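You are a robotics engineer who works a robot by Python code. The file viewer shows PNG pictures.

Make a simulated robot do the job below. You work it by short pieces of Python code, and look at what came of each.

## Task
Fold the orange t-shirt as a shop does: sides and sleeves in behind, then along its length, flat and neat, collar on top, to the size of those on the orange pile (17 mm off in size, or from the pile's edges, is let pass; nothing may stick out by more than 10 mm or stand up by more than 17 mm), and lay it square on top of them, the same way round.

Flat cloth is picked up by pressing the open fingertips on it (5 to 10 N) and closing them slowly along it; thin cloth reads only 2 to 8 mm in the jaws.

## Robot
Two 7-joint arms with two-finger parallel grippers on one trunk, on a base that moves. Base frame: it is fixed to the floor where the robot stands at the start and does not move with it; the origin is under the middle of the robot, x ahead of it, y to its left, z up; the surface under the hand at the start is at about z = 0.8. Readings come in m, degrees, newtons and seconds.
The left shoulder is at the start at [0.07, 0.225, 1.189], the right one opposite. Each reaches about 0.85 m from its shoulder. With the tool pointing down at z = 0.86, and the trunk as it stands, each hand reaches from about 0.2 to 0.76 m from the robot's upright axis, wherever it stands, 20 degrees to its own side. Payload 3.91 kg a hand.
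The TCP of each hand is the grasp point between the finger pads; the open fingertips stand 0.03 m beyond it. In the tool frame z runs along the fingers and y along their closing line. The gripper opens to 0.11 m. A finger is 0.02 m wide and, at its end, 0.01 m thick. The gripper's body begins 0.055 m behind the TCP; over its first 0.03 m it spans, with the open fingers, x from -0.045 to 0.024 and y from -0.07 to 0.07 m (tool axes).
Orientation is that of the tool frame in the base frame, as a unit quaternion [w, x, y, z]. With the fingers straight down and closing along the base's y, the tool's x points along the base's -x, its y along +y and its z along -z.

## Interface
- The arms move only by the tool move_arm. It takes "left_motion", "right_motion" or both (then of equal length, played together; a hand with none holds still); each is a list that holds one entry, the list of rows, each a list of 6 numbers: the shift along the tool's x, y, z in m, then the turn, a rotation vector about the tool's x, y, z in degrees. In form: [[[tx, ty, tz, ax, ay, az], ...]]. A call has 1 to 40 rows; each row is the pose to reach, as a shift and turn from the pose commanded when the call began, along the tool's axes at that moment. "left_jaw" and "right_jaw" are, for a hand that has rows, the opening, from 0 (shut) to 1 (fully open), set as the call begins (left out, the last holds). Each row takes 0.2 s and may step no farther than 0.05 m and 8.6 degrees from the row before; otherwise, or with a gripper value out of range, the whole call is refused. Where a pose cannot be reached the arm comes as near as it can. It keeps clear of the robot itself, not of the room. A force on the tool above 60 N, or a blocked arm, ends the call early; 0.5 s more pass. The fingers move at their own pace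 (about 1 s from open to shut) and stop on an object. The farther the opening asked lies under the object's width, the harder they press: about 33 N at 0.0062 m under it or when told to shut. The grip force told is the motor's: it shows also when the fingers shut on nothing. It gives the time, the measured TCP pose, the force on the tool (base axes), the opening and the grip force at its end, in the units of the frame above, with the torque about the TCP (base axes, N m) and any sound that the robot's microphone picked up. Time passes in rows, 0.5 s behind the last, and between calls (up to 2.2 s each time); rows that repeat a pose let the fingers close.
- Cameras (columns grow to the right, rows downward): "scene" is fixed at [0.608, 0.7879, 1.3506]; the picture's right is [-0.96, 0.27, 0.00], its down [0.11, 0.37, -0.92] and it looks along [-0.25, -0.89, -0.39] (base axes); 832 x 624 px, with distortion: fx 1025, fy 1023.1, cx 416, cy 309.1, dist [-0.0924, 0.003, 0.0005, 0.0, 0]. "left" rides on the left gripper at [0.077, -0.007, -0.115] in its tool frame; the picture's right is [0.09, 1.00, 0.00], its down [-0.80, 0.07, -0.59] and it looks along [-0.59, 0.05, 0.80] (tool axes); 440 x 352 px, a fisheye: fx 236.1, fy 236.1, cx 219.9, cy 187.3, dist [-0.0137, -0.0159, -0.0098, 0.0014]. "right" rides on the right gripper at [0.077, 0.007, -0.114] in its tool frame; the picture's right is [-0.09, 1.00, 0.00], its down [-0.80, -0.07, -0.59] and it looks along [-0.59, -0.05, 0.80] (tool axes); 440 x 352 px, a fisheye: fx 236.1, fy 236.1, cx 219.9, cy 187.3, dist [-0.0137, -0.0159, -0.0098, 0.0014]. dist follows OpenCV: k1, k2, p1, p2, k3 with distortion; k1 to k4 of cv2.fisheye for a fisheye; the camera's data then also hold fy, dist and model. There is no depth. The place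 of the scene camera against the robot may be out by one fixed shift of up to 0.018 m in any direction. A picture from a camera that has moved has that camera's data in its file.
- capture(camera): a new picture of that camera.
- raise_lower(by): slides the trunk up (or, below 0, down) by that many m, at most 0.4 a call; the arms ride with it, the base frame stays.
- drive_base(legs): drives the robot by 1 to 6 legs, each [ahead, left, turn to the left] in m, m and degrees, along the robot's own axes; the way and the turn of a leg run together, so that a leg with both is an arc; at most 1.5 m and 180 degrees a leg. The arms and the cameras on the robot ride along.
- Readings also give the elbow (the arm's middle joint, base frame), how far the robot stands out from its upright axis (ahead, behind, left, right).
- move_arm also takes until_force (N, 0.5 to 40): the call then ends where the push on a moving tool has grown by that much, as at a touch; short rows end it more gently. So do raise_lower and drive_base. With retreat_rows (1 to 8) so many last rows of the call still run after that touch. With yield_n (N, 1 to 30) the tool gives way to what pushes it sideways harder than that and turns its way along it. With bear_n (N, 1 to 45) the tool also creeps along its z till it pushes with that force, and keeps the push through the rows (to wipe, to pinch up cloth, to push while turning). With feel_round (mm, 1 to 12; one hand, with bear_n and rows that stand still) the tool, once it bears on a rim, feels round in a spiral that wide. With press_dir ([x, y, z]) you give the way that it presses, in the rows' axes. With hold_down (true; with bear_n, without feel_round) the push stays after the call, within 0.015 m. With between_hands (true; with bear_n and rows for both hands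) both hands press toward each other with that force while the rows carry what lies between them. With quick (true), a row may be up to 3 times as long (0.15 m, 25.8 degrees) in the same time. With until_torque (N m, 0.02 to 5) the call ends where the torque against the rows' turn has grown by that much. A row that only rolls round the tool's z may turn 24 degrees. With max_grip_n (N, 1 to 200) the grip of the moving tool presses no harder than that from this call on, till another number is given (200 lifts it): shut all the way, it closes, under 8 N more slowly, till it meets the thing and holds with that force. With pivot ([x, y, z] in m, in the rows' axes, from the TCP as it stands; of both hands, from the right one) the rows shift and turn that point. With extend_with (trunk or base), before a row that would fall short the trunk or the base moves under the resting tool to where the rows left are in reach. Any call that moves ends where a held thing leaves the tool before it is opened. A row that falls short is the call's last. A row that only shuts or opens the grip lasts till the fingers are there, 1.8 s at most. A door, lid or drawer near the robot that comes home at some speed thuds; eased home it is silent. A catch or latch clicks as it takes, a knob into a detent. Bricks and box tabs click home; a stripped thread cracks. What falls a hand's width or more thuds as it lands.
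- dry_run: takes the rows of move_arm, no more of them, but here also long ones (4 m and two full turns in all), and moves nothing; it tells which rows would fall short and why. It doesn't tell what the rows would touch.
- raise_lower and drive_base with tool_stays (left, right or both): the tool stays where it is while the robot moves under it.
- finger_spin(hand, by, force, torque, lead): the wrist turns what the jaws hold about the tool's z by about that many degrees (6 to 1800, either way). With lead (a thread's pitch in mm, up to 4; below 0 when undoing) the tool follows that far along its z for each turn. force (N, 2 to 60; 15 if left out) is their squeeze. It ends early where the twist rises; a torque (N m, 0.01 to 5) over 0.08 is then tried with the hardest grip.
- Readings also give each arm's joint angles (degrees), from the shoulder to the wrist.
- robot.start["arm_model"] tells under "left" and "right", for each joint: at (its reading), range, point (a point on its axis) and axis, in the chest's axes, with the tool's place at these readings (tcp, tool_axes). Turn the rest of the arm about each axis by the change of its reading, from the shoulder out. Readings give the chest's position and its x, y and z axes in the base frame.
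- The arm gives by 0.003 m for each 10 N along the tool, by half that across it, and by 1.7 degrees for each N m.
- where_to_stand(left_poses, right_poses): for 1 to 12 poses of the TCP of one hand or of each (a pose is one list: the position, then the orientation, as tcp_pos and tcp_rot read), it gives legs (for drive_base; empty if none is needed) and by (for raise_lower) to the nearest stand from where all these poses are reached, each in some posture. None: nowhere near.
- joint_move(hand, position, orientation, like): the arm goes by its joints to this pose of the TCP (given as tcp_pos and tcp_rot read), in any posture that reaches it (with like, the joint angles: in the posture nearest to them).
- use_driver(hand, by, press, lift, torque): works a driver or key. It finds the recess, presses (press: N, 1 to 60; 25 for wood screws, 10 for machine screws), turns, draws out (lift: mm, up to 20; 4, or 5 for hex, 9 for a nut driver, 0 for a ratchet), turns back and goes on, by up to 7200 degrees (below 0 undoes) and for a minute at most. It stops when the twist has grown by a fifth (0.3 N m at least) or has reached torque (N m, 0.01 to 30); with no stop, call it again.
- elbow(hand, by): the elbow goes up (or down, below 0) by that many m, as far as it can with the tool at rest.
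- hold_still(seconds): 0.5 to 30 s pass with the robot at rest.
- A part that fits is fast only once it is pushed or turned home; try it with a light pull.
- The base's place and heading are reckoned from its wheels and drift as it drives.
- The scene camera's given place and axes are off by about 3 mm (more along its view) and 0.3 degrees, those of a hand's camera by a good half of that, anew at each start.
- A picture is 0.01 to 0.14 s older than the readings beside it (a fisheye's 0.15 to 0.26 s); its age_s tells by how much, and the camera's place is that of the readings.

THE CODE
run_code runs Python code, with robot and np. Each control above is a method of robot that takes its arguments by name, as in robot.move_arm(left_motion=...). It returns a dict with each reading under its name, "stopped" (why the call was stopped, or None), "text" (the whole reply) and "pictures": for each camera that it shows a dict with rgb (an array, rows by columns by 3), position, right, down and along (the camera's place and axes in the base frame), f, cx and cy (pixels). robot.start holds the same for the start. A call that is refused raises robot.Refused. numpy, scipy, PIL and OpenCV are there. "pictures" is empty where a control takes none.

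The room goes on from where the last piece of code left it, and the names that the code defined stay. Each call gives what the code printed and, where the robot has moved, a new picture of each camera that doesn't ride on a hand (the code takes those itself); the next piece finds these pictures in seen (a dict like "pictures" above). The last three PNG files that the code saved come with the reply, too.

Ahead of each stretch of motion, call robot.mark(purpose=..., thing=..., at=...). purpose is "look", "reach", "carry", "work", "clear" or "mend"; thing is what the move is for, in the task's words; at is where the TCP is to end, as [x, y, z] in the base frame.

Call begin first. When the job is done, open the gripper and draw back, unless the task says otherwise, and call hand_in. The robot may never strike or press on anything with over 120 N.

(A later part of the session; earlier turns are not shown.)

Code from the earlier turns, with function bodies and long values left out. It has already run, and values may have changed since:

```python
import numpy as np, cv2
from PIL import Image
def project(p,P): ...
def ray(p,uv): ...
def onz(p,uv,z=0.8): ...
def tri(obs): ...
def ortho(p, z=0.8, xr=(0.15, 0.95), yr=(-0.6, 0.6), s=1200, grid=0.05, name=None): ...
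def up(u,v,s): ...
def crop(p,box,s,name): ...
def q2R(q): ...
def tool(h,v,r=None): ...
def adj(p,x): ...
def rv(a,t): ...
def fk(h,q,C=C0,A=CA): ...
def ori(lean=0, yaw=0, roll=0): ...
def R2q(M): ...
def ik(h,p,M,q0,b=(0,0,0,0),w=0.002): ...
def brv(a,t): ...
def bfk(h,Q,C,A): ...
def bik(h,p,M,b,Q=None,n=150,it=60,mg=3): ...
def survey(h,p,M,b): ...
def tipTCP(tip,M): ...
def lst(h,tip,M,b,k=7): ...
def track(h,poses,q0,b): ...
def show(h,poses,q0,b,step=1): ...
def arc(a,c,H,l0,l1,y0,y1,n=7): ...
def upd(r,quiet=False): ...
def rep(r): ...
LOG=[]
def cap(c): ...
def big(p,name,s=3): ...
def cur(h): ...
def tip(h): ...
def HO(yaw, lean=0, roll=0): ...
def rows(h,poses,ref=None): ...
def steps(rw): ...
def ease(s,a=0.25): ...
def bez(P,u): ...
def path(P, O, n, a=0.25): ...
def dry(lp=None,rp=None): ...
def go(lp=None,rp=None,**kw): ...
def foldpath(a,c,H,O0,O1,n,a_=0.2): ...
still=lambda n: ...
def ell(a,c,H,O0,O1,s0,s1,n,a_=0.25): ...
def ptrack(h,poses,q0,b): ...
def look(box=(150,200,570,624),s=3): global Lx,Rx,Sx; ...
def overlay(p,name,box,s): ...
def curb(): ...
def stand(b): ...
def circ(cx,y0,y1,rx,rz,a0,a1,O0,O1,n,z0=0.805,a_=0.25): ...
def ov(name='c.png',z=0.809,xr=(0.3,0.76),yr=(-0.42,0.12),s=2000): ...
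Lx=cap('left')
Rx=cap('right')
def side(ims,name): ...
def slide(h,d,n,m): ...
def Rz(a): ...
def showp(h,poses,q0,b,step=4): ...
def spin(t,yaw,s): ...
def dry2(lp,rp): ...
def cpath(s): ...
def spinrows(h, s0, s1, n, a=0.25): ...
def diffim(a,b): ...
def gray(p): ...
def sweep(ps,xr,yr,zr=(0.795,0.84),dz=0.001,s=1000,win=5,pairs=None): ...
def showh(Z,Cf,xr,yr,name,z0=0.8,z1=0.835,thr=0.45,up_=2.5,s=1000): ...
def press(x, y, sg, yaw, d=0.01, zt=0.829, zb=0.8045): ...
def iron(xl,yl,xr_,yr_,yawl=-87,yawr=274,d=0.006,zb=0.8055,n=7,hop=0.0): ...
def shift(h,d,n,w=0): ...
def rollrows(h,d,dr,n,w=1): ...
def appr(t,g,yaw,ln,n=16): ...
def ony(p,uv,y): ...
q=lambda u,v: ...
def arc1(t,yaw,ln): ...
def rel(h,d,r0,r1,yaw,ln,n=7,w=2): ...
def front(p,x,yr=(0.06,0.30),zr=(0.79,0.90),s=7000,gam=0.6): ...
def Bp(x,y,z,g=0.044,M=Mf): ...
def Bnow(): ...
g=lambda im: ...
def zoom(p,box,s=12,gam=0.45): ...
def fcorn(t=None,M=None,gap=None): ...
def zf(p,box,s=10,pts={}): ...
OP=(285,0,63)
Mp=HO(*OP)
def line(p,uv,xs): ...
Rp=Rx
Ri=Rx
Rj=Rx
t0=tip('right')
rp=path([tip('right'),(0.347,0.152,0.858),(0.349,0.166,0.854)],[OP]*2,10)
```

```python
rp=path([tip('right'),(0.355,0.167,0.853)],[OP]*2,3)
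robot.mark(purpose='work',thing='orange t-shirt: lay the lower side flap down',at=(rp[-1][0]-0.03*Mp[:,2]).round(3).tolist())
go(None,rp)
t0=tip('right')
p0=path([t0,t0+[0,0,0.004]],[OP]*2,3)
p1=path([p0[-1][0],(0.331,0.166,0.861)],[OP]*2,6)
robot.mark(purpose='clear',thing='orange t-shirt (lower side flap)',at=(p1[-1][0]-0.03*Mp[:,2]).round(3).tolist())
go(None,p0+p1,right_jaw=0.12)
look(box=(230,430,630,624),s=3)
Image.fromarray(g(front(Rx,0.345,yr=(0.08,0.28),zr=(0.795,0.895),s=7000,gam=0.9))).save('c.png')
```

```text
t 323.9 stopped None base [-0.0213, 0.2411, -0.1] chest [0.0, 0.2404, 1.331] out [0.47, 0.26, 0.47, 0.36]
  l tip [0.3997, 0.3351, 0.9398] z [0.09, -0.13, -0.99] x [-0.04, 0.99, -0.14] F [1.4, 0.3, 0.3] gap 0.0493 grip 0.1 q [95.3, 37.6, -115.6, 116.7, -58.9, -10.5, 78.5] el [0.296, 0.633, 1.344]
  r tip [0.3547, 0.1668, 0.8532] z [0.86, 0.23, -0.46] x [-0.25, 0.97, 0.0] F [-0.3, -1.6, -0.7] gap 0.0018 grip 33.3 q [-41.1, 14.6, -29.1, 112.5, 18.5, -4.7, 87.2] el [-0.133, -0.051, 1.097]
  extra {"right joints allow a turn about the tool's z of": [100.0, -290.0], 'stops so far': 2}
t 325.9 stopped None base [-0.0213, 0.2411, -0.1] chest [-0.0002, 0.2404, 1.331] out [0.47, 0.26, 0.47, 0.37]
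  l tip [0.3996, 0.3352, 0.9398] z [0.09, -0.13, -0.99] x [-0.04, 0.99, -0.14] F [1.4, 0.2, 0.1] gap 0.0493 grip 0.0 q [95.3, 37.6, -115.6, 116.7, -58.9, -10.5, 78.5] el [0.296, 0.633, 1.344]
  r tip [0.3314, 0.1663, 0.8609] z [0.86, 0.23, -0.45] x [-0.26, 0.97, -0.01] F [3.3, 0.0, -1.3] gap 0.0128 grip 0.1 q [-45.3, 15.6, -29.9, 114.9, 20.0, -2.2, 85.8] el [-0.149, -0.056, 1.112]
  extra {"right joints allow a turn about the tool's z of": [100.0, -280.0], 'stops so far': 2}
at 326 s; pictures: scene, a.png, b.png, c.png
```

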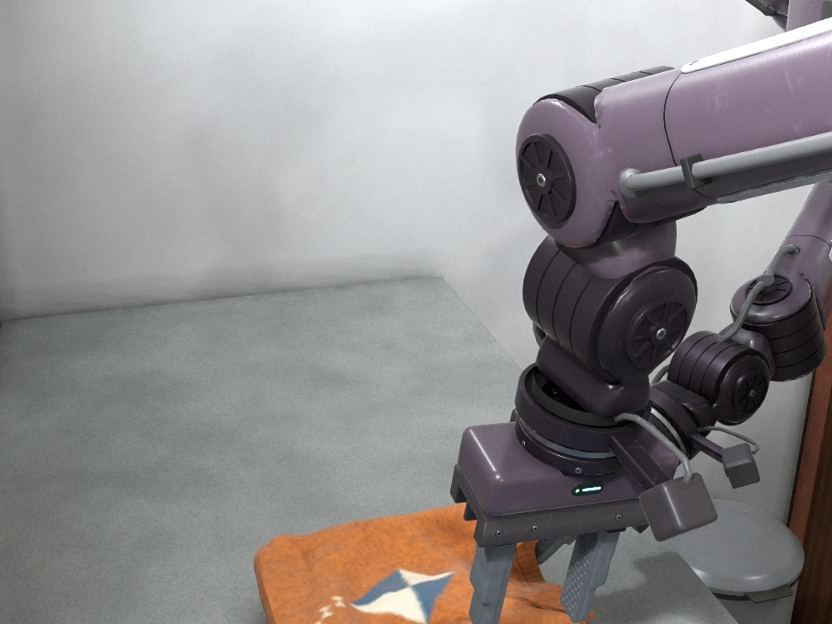

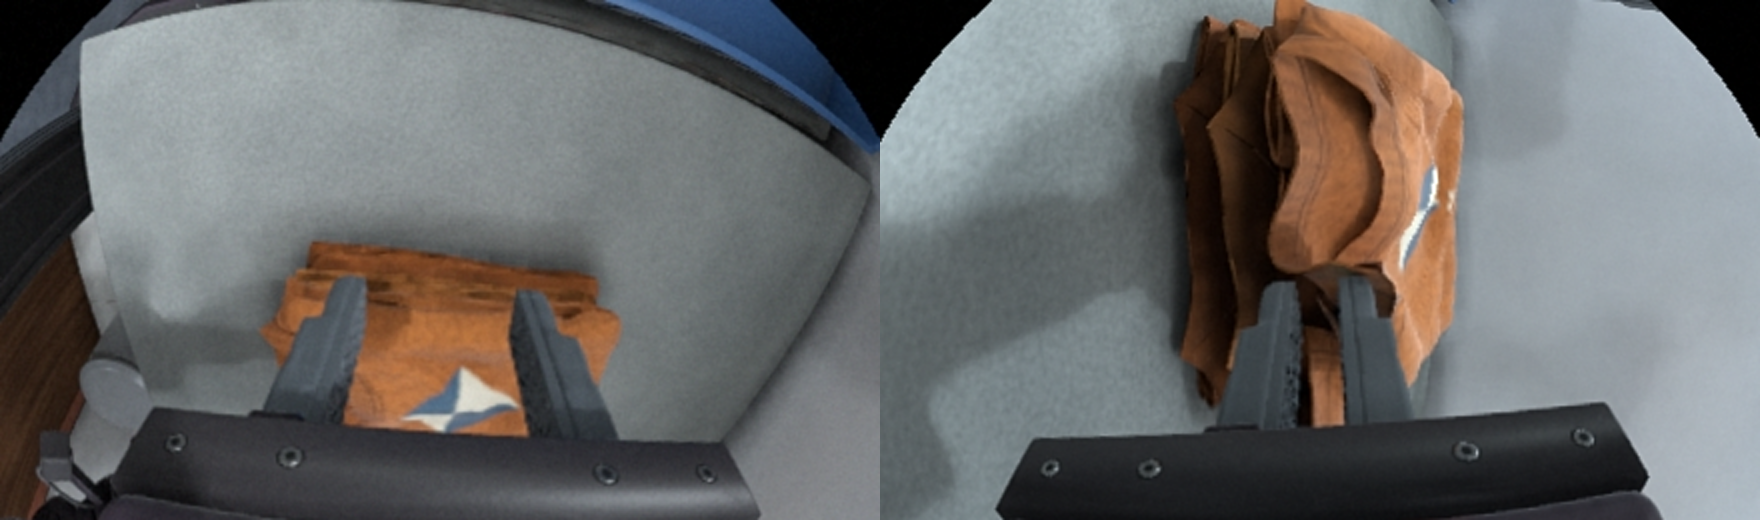

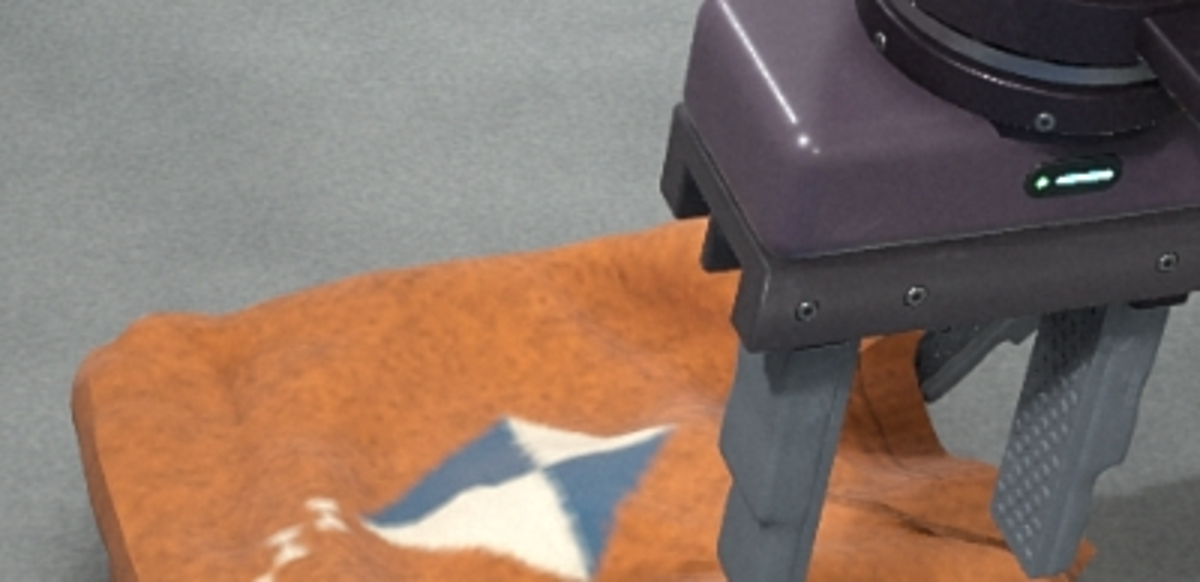

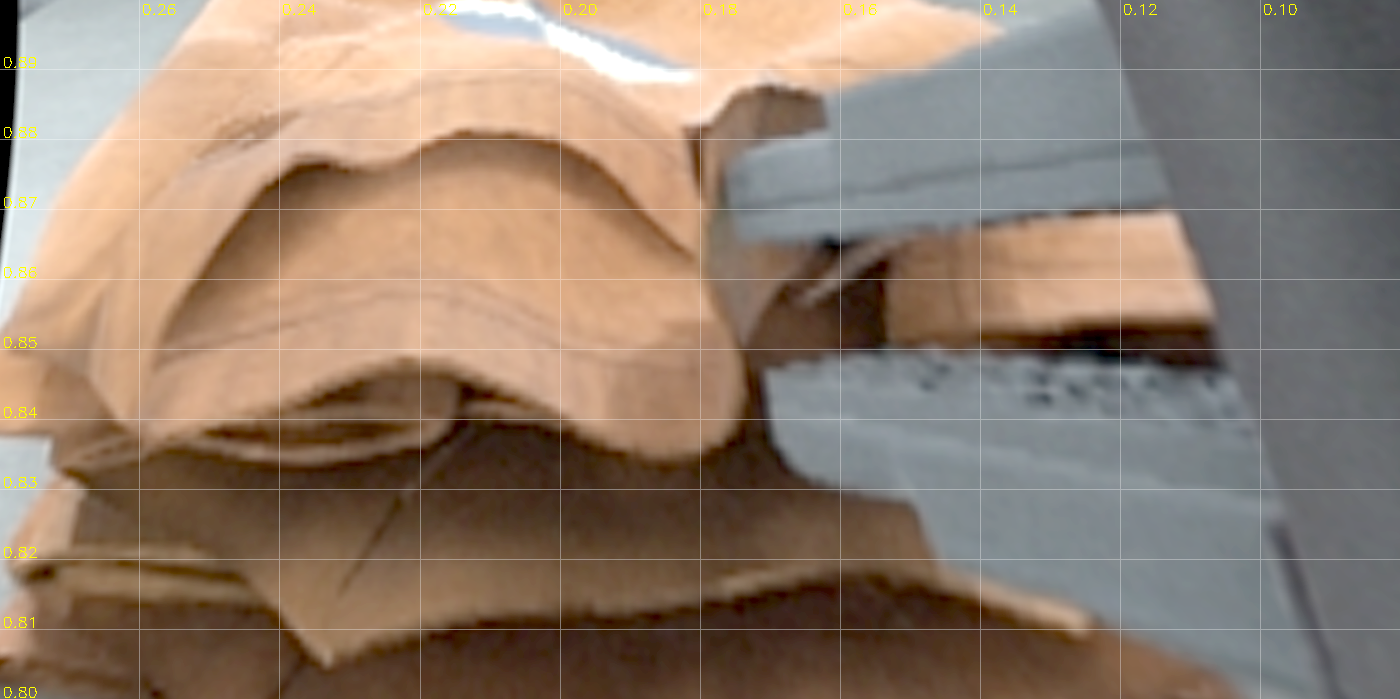

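```python
rp=path([tip('right'),(0.331,0.140,0.862),(0.330,0.112,0.859),(0.327,0.100,0.853)],[OP]*2,11)
robot.mark(purpose='work',thing='orange t-shirt: lay the shoulder back over the flap',at=(rp[-1][0]-0.03*Mp[:,2]).round(3).tolist())
go(None,rp)
look(box=(230,430,630,624),s=3)
Image.fromarray(g(front(Rx,0.34,yr=(0.06,0.24),zr=(0.795,0.895),s=7000,gam=0.9))).save('c.png')
```

```text
t 328.6 stopped None base [-0.0213, 0.2411, -0.1] chest [-0.0002, 0.24, 1.331] out [0.47, 0.26, 0.47, 0.41]
  l tip [0.3996, 0.3349, 0.9398] z [0.09, -0.13, -0.99] x [-0.04, 0.99, -0.14] F [1.4, 0.4, 0.2] gap 0.0493 grip 0.0 q [95.3, 37.6, -115.6, 116.7, -58.9, -10.5, 78.5] el [0.296, 0.633, 1.344]
  r tip [0.3271, 0.0998, 0.8526] z [0.86, 0.24, -0.45] x [-0.26, 0.96, 0.0] F [2.4, -1.2, -1.9] gap 0.0128 grip 0.1 q [-48.8, 24.4, -21.5, 116.0, 15.6, 0.7, 96.3] el [-0.149, -0.102, 1.133]
  extra {"right joints allow a turn about the tool's z of": [90.0, -290.0], 'stops so far': 2}
at 329 s; pictures: scene, a.png, b.png, c.png
```

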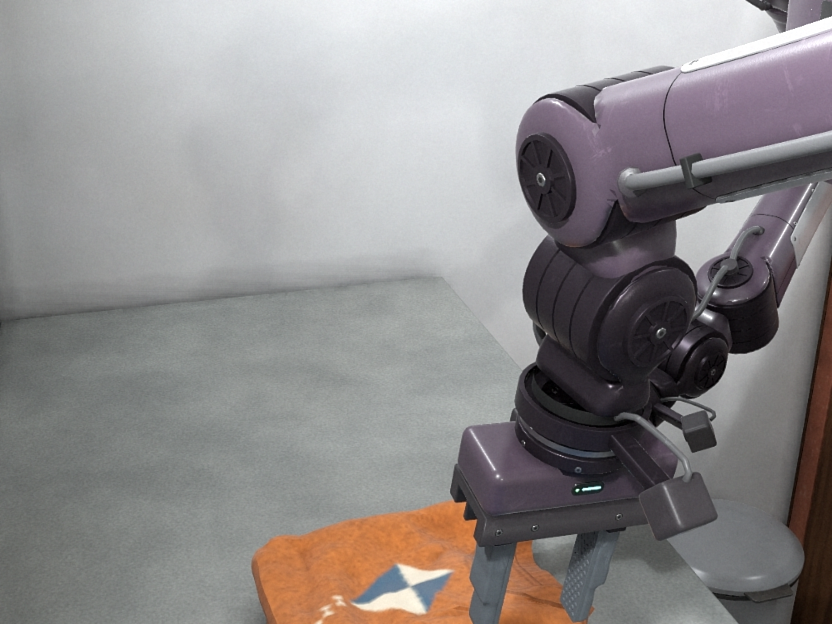

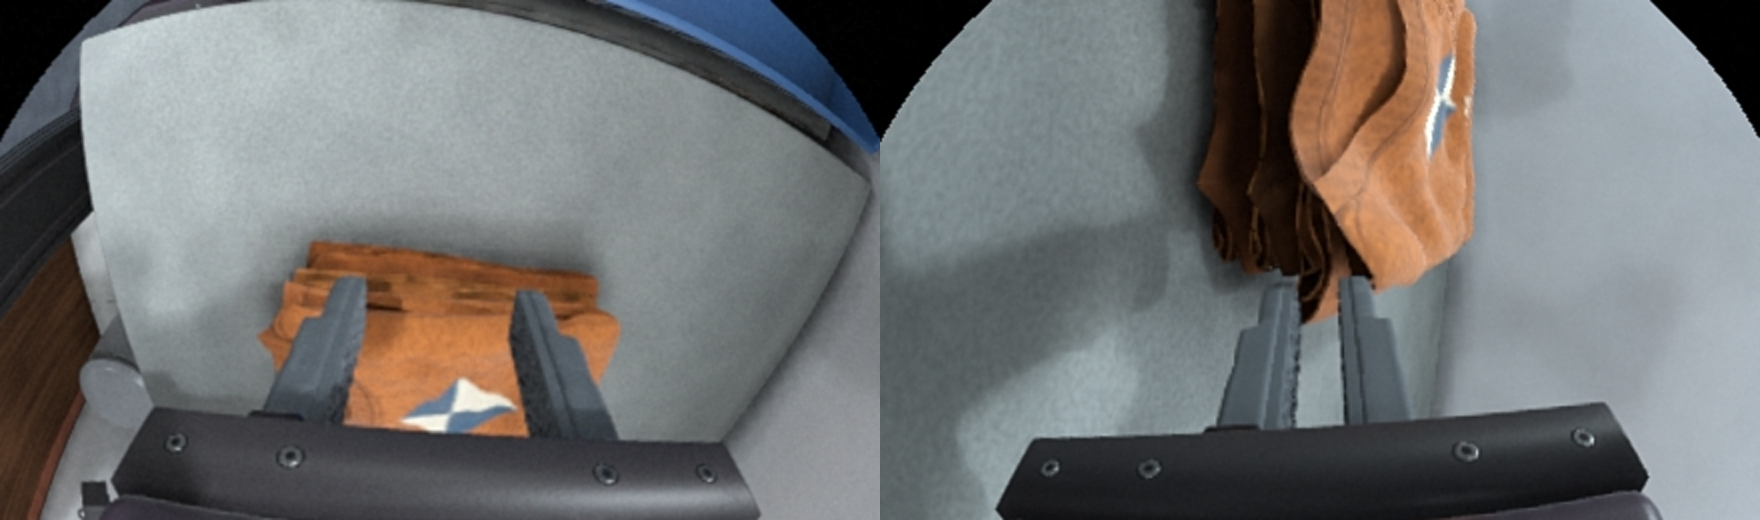

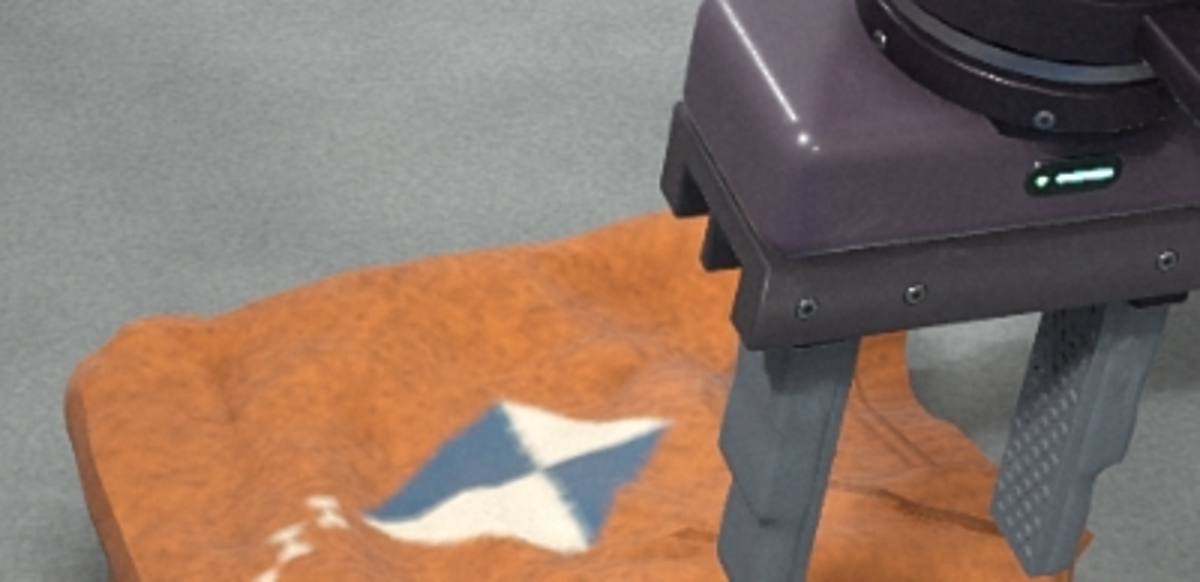

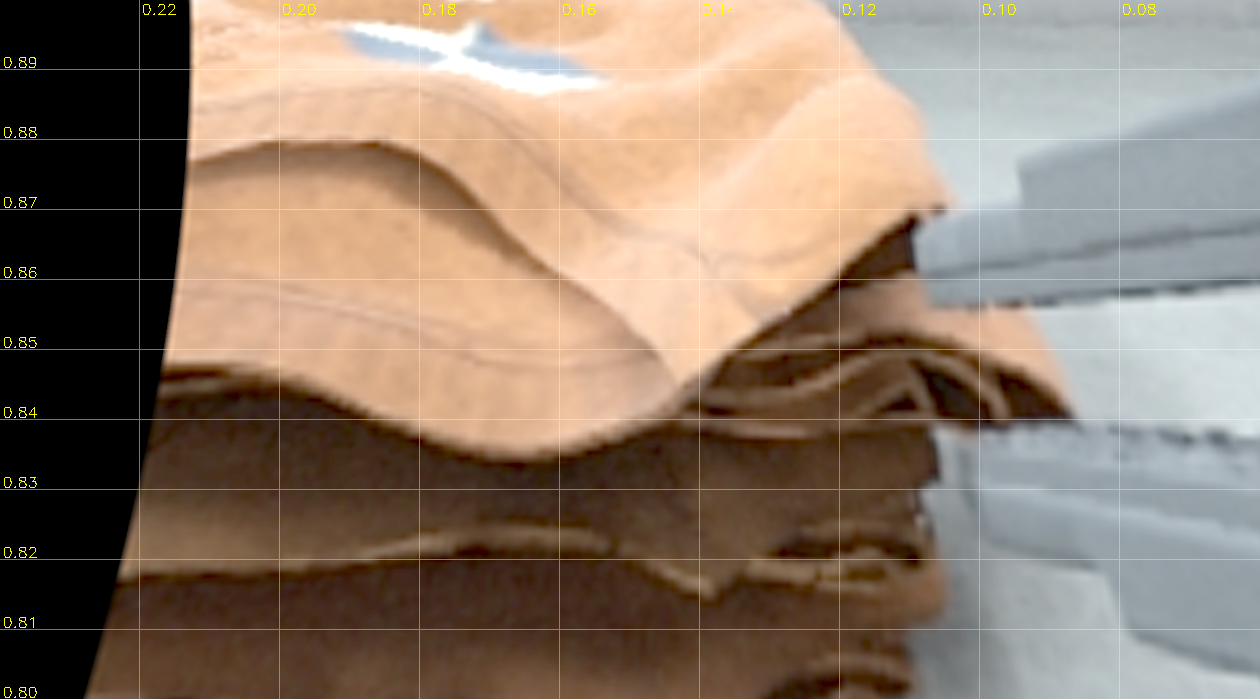

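```python
Rk=Rx
SS=[(i,l) for i,l in enumerate(LOG) if l[0]=='scene']
print([(i,l[1]) for i,l in SS if l[1] and l[1]<245])
sel=[i for i,l in SS if l[1] and 150<l[1]<165]
ims=[ortho(LOG[i][2],z=0.81,xr=(0.25,0.80),yr=(-0.30,0.06),s=1500,grid=0.05) for i in sel[-3:]]
Image.fromarray(np.hstack(ims)).save('a.png')
Image.fromarray(np.vstack([np.hstack([cv2.resize(LOG[i][2]['rgb'],None,fx=1.8,fy=1.8,interpolation=cv2.INTER_CUBIC) for i in r]) for r in ((113,114),(116,117))])).save('b.png')
```

```text
[(8, 23.5), (11, 26.2), (14, 28.4), (17, 30.4), (20, 32.9), (23, 38.9), (26, 41.7), (29, 45.0), (34, 53.8), (37, 59.4), (40, 64.0), (43, 66.5), (46, 71.9), (50, 78.9), (53, 81.6), (56, 84.4), (59, 93.1), (64, 104.1), (67, 107.7), (70, 110.6), (73, 112.5), (76, 117.6), (79, 121.3), (82, 121.3), (85, 128.1), (88, 129.6), (91, 131.3), (94, 136.1), (97, 139.7), (100, 144.0), (103, 146.2), (106, 151.9), (109, 153.6), (112, 157.9), (115, 161.6), (118, 166.5), (121, 171.9), (124, 171.9), (127, 176.5), (130, 180.5), (133, 184.7), (136, 188.0), (141, 192.2), (144, 196.1), (149, 203.8), (152, 207.2), (155, 209.1), (158, 214.0), (161, 220.9), (164, 225.0), (167, 229.6), (170, 234.0), (173, 236.4), (176, 239.5), (179, 242.5)]
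at 329 s; pictures: a.png, b.png
```

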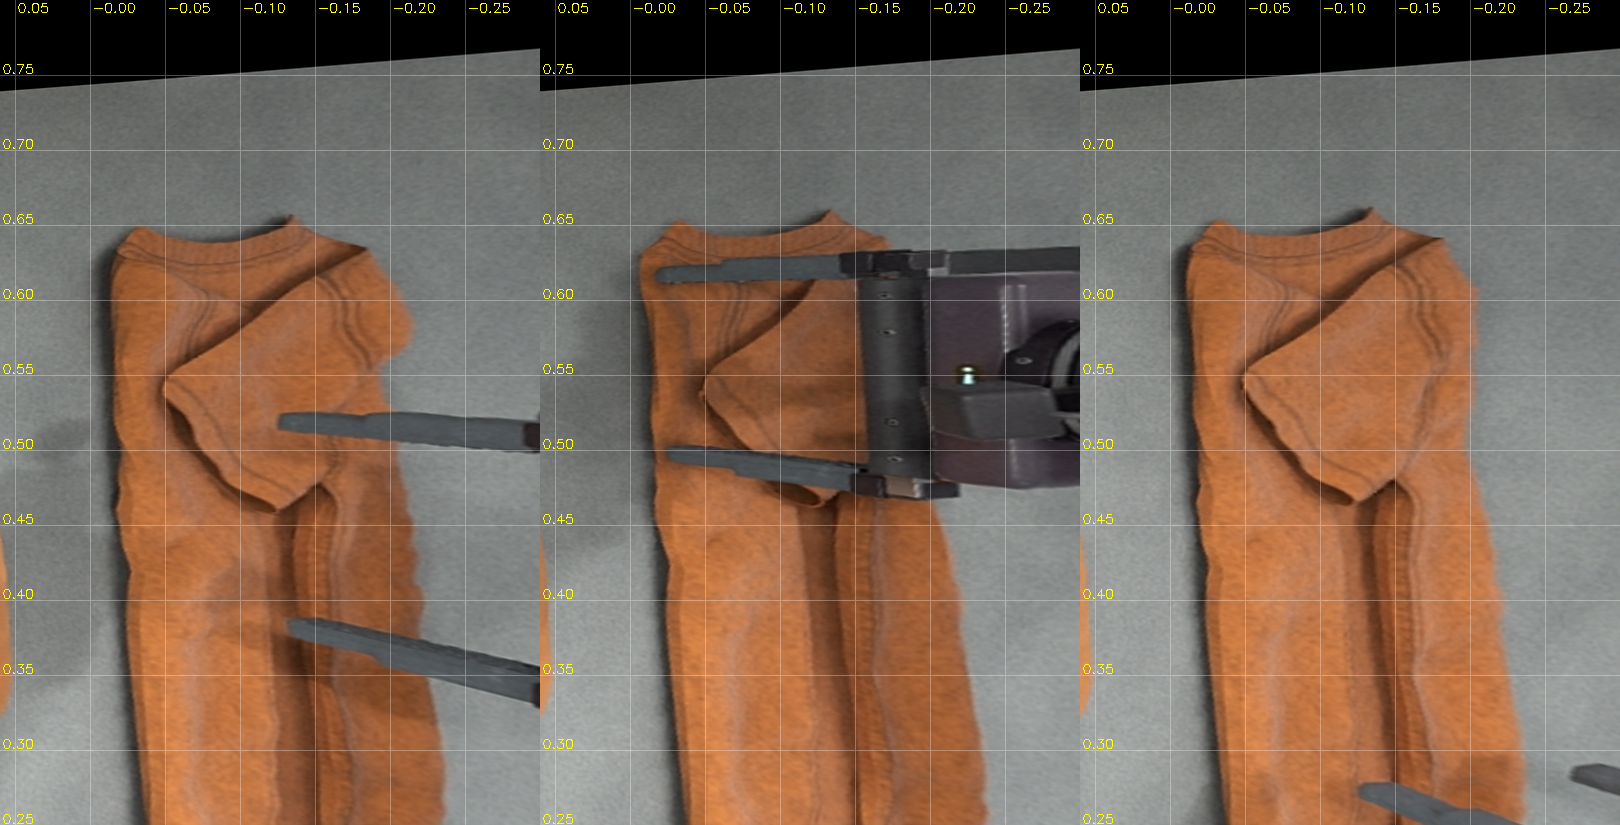

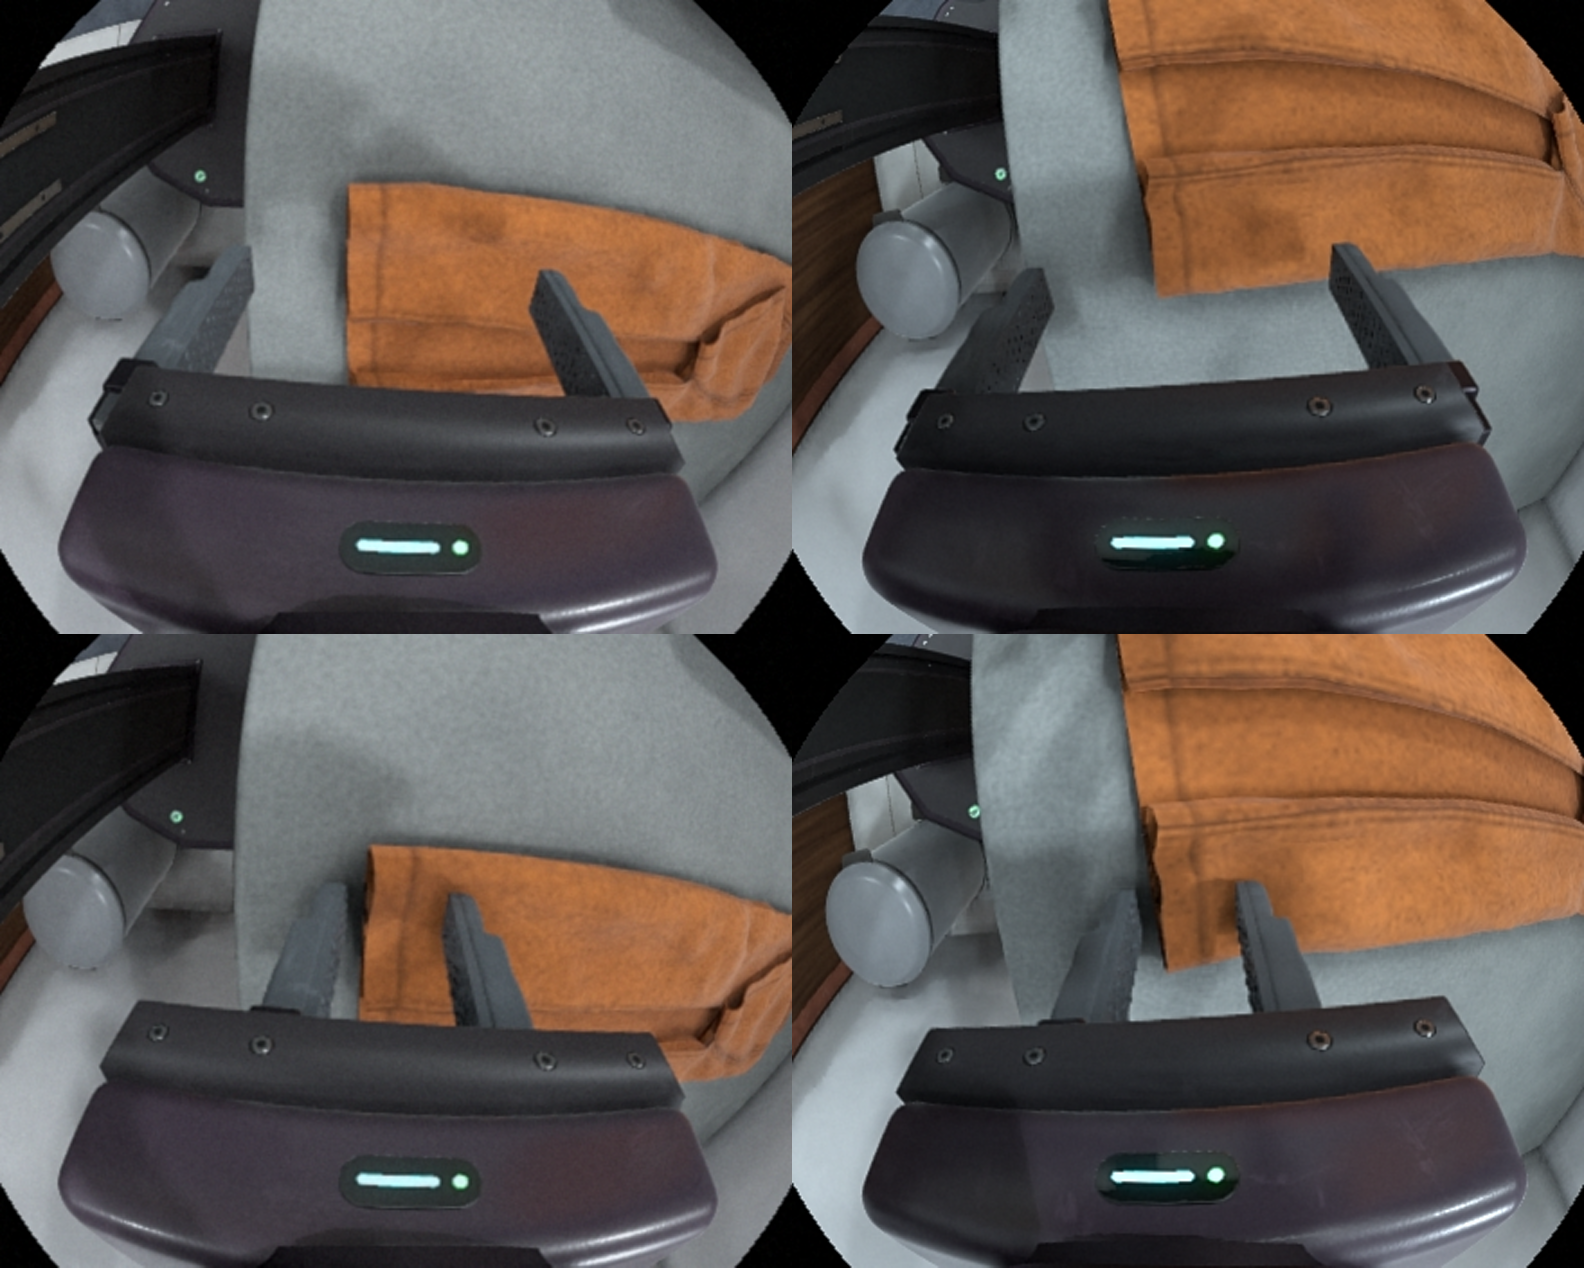

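```python
ims=[ortho(LOG[i][2],z=0.808,xr=(0.18,0.42),yr=(-0.26,0.0),s=3000,grid=0.02) for i in (113,114)]
Image.fromarray(np.hstack(ims)).save('a.png')
Image.fromarray(np.vstack([np.hstack([cv2.resize(LOG[i][2]['rgb'][:260],None,fx=1.8,fy=1.8,interpolation=cv2.INTER_CUBIC) for i in r]) for r in ((142,143),(150,151),(162,163))])).save('b.png')
Image.fromarray(np.vstack([np.hstack([LOG[i][2]['rgb'] for i in r]) for r in ((136,152),(167,170))])).save('c.png')
```

```text
at 329 s; pictures: a.png, b.png, c.png
```

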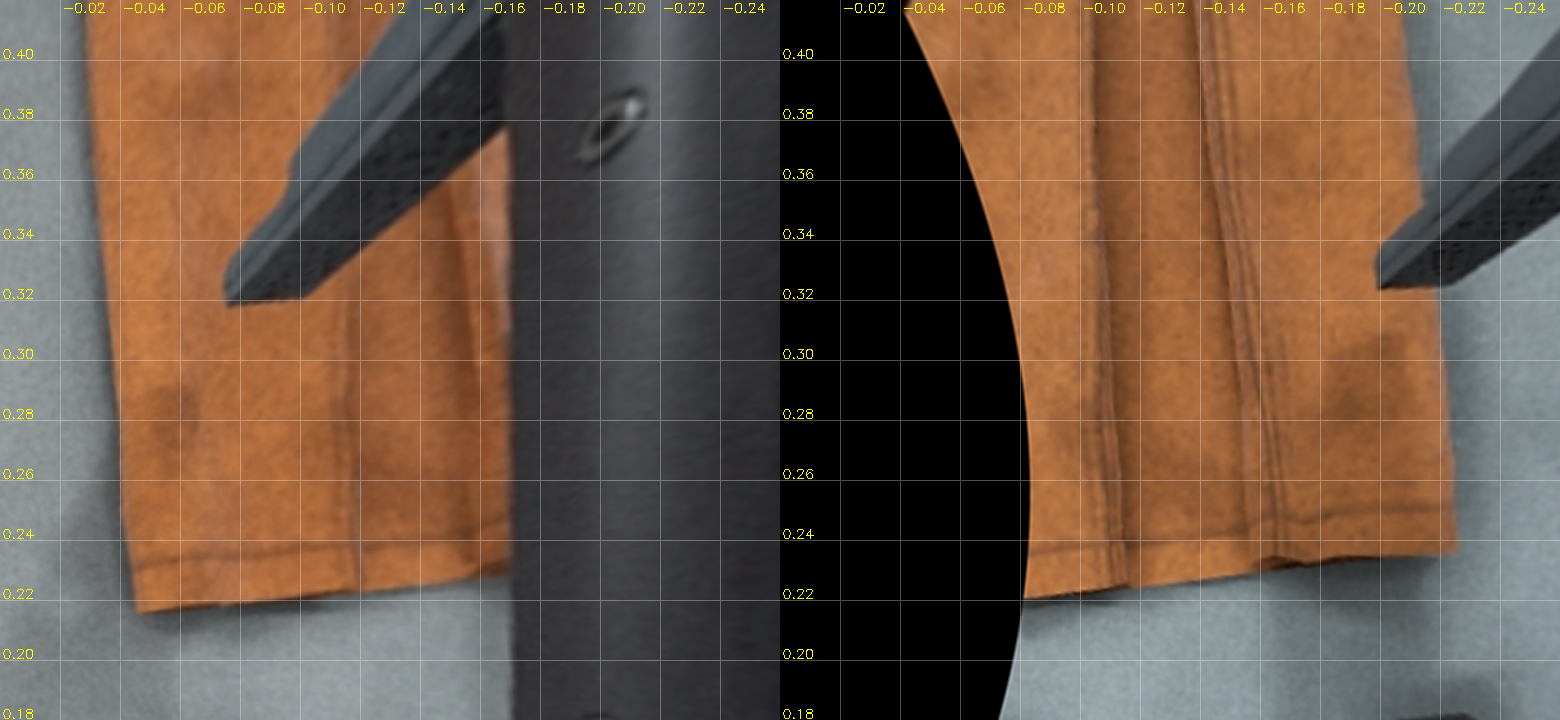

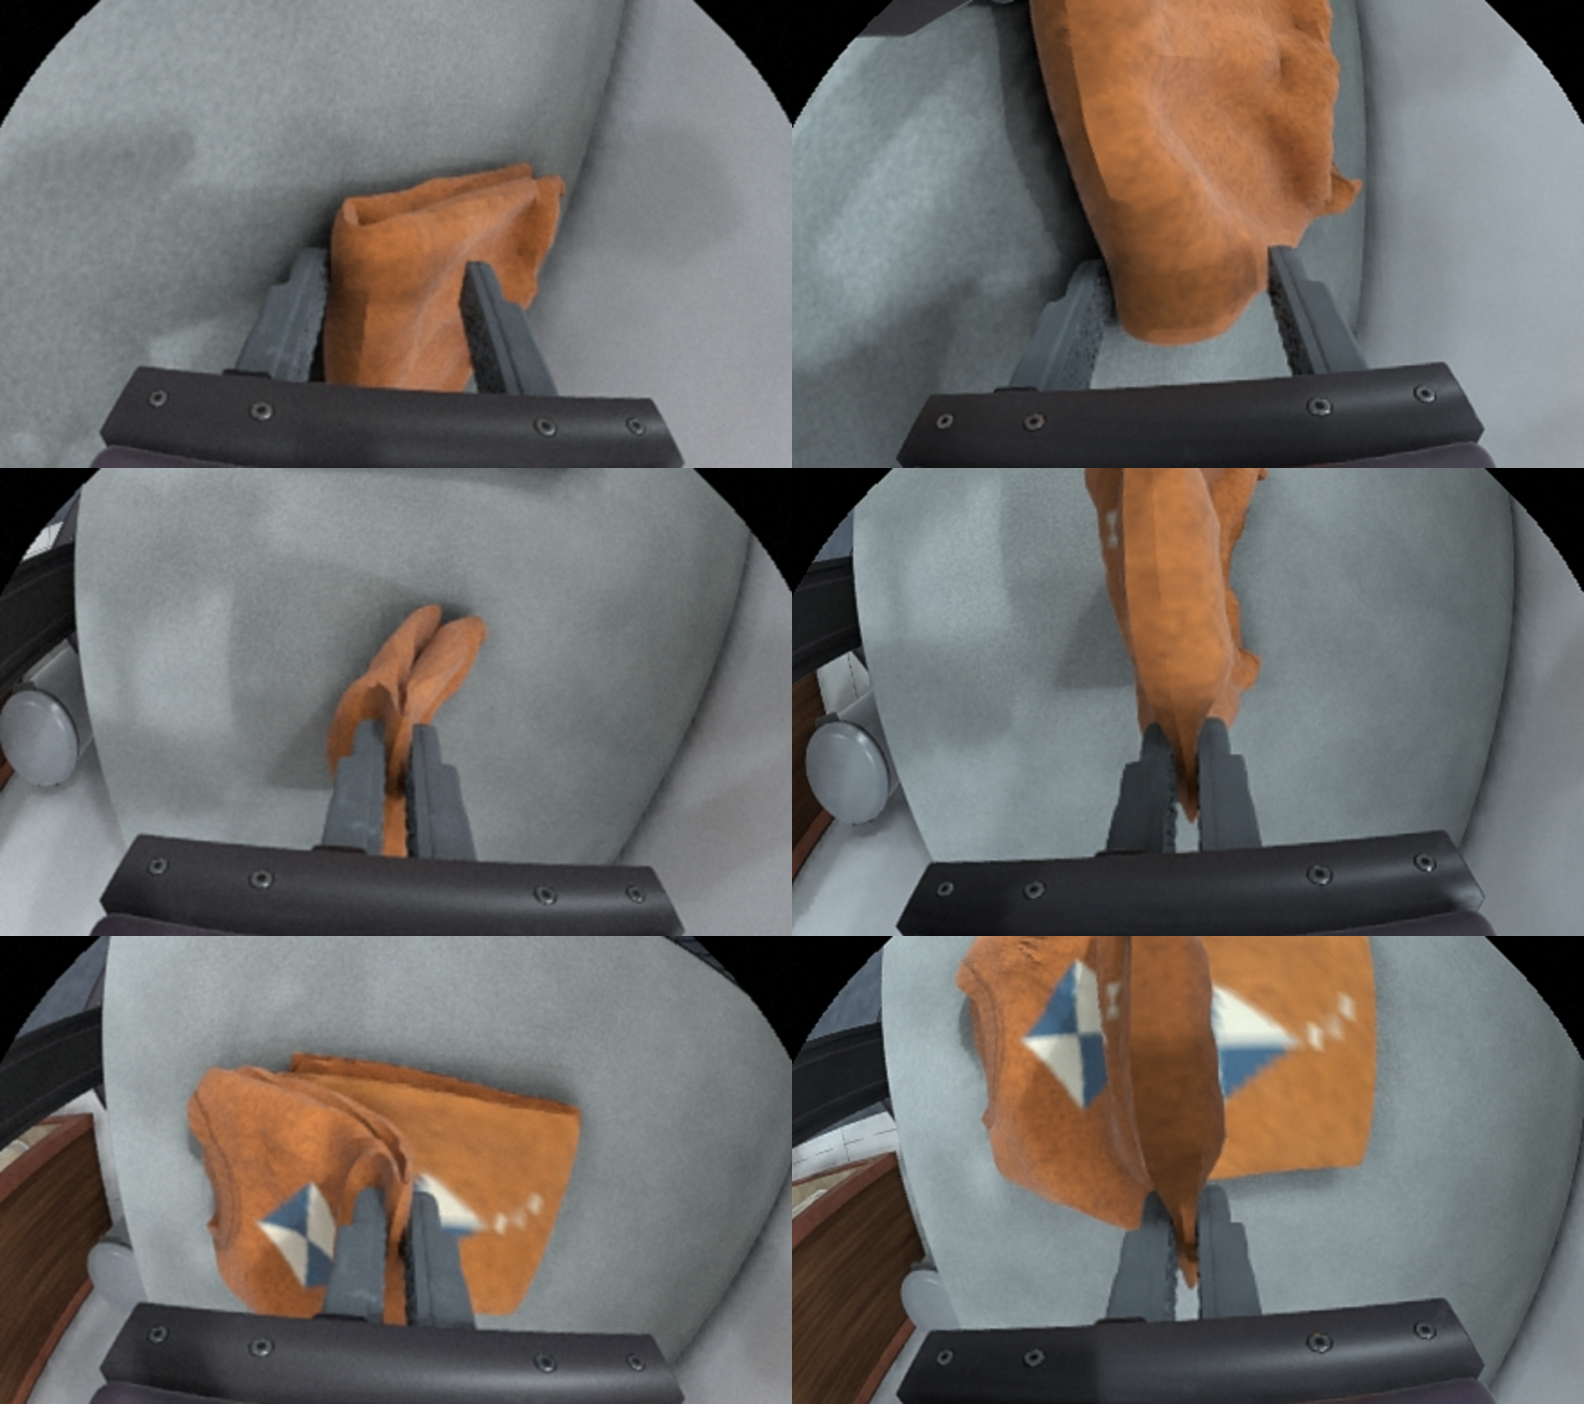

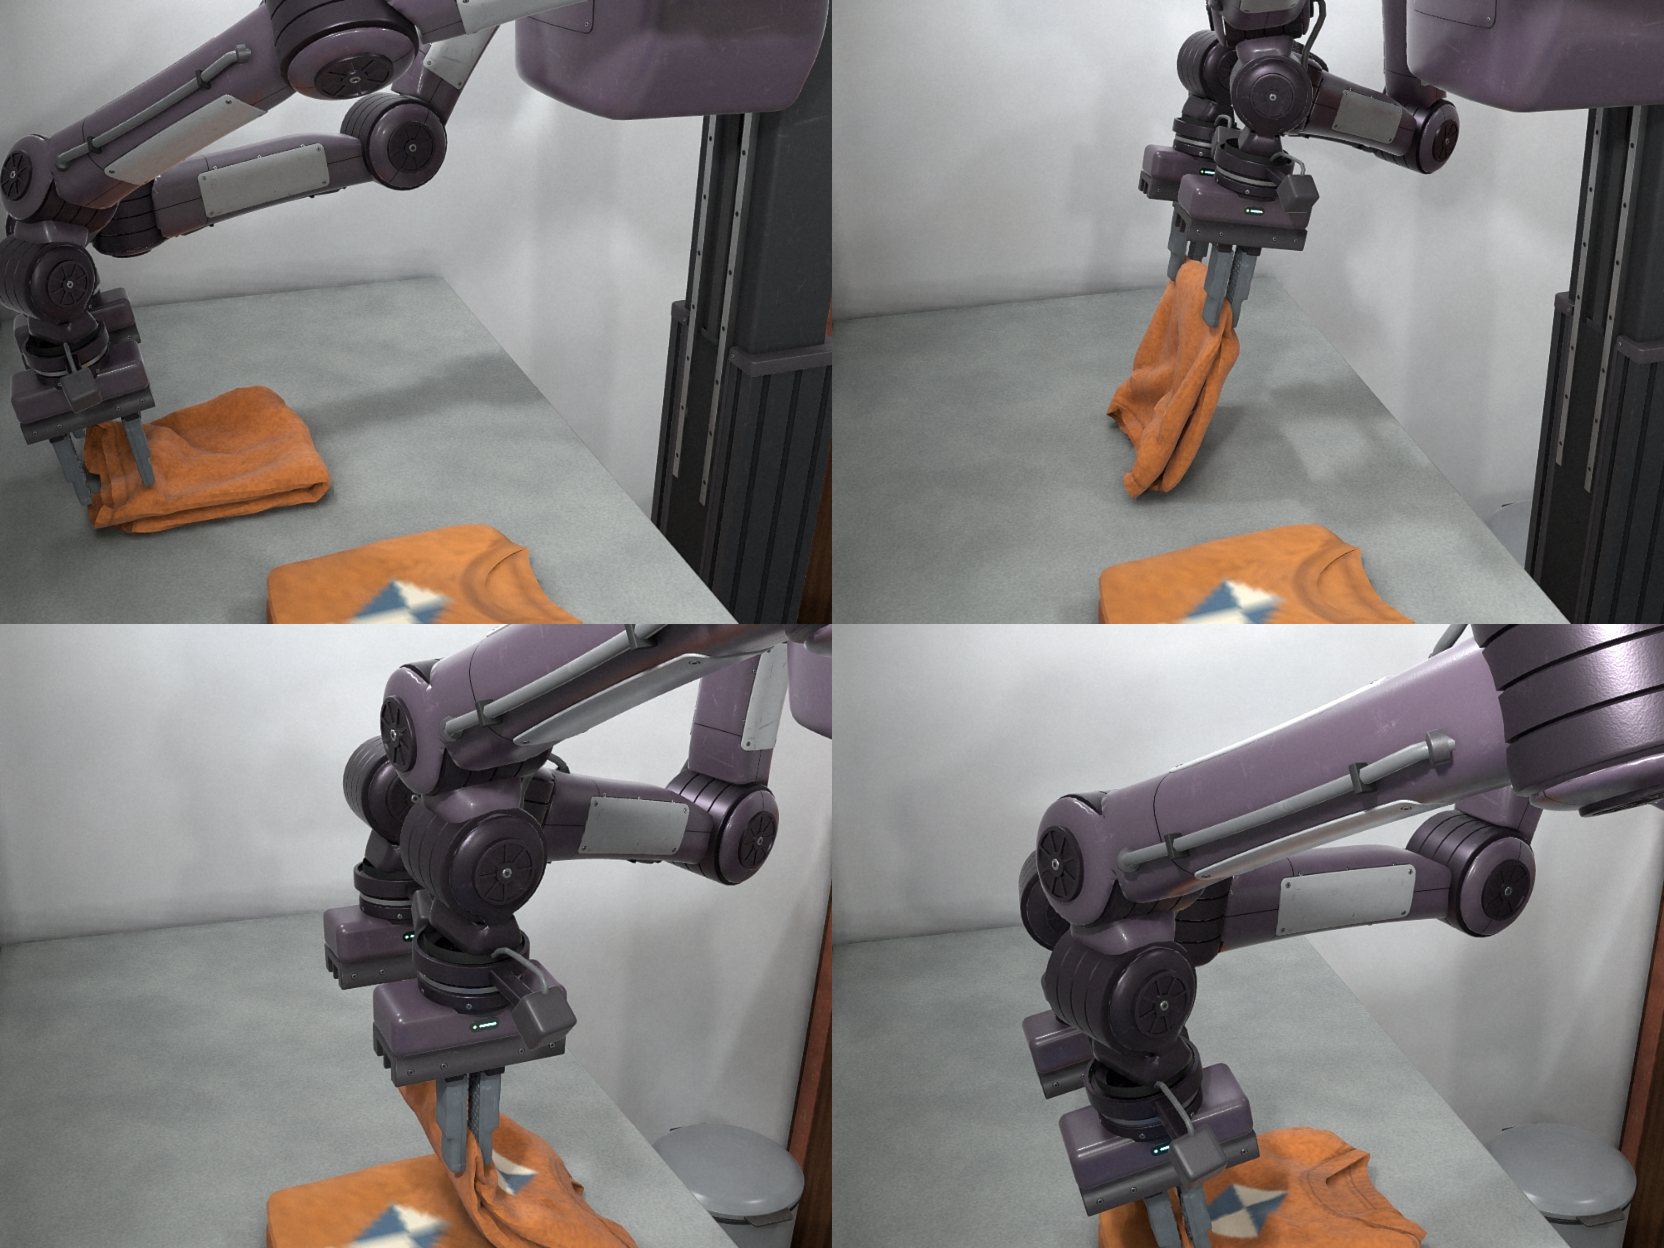

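```python
Image.fromarray(zf(Rk,(180,60,310,180),10,fcorn())).save('a.png')
Rl=[l for l in LOG if l[0]=='right' and l[1]==325.9][-1][2]
Image.fromarray(np.hstack([zoom(Rl,(140,0,260,100),8),zoom(Lx,(115,105,235,205),8,0.6)])).save('b.png')
print(Rl['position'],Lx['position'])
```

```text
[0.1902 0.2092 0.9318] [0.3749 0.4301 1.0714]
at 329 s; pictures: a.png, b.png
```

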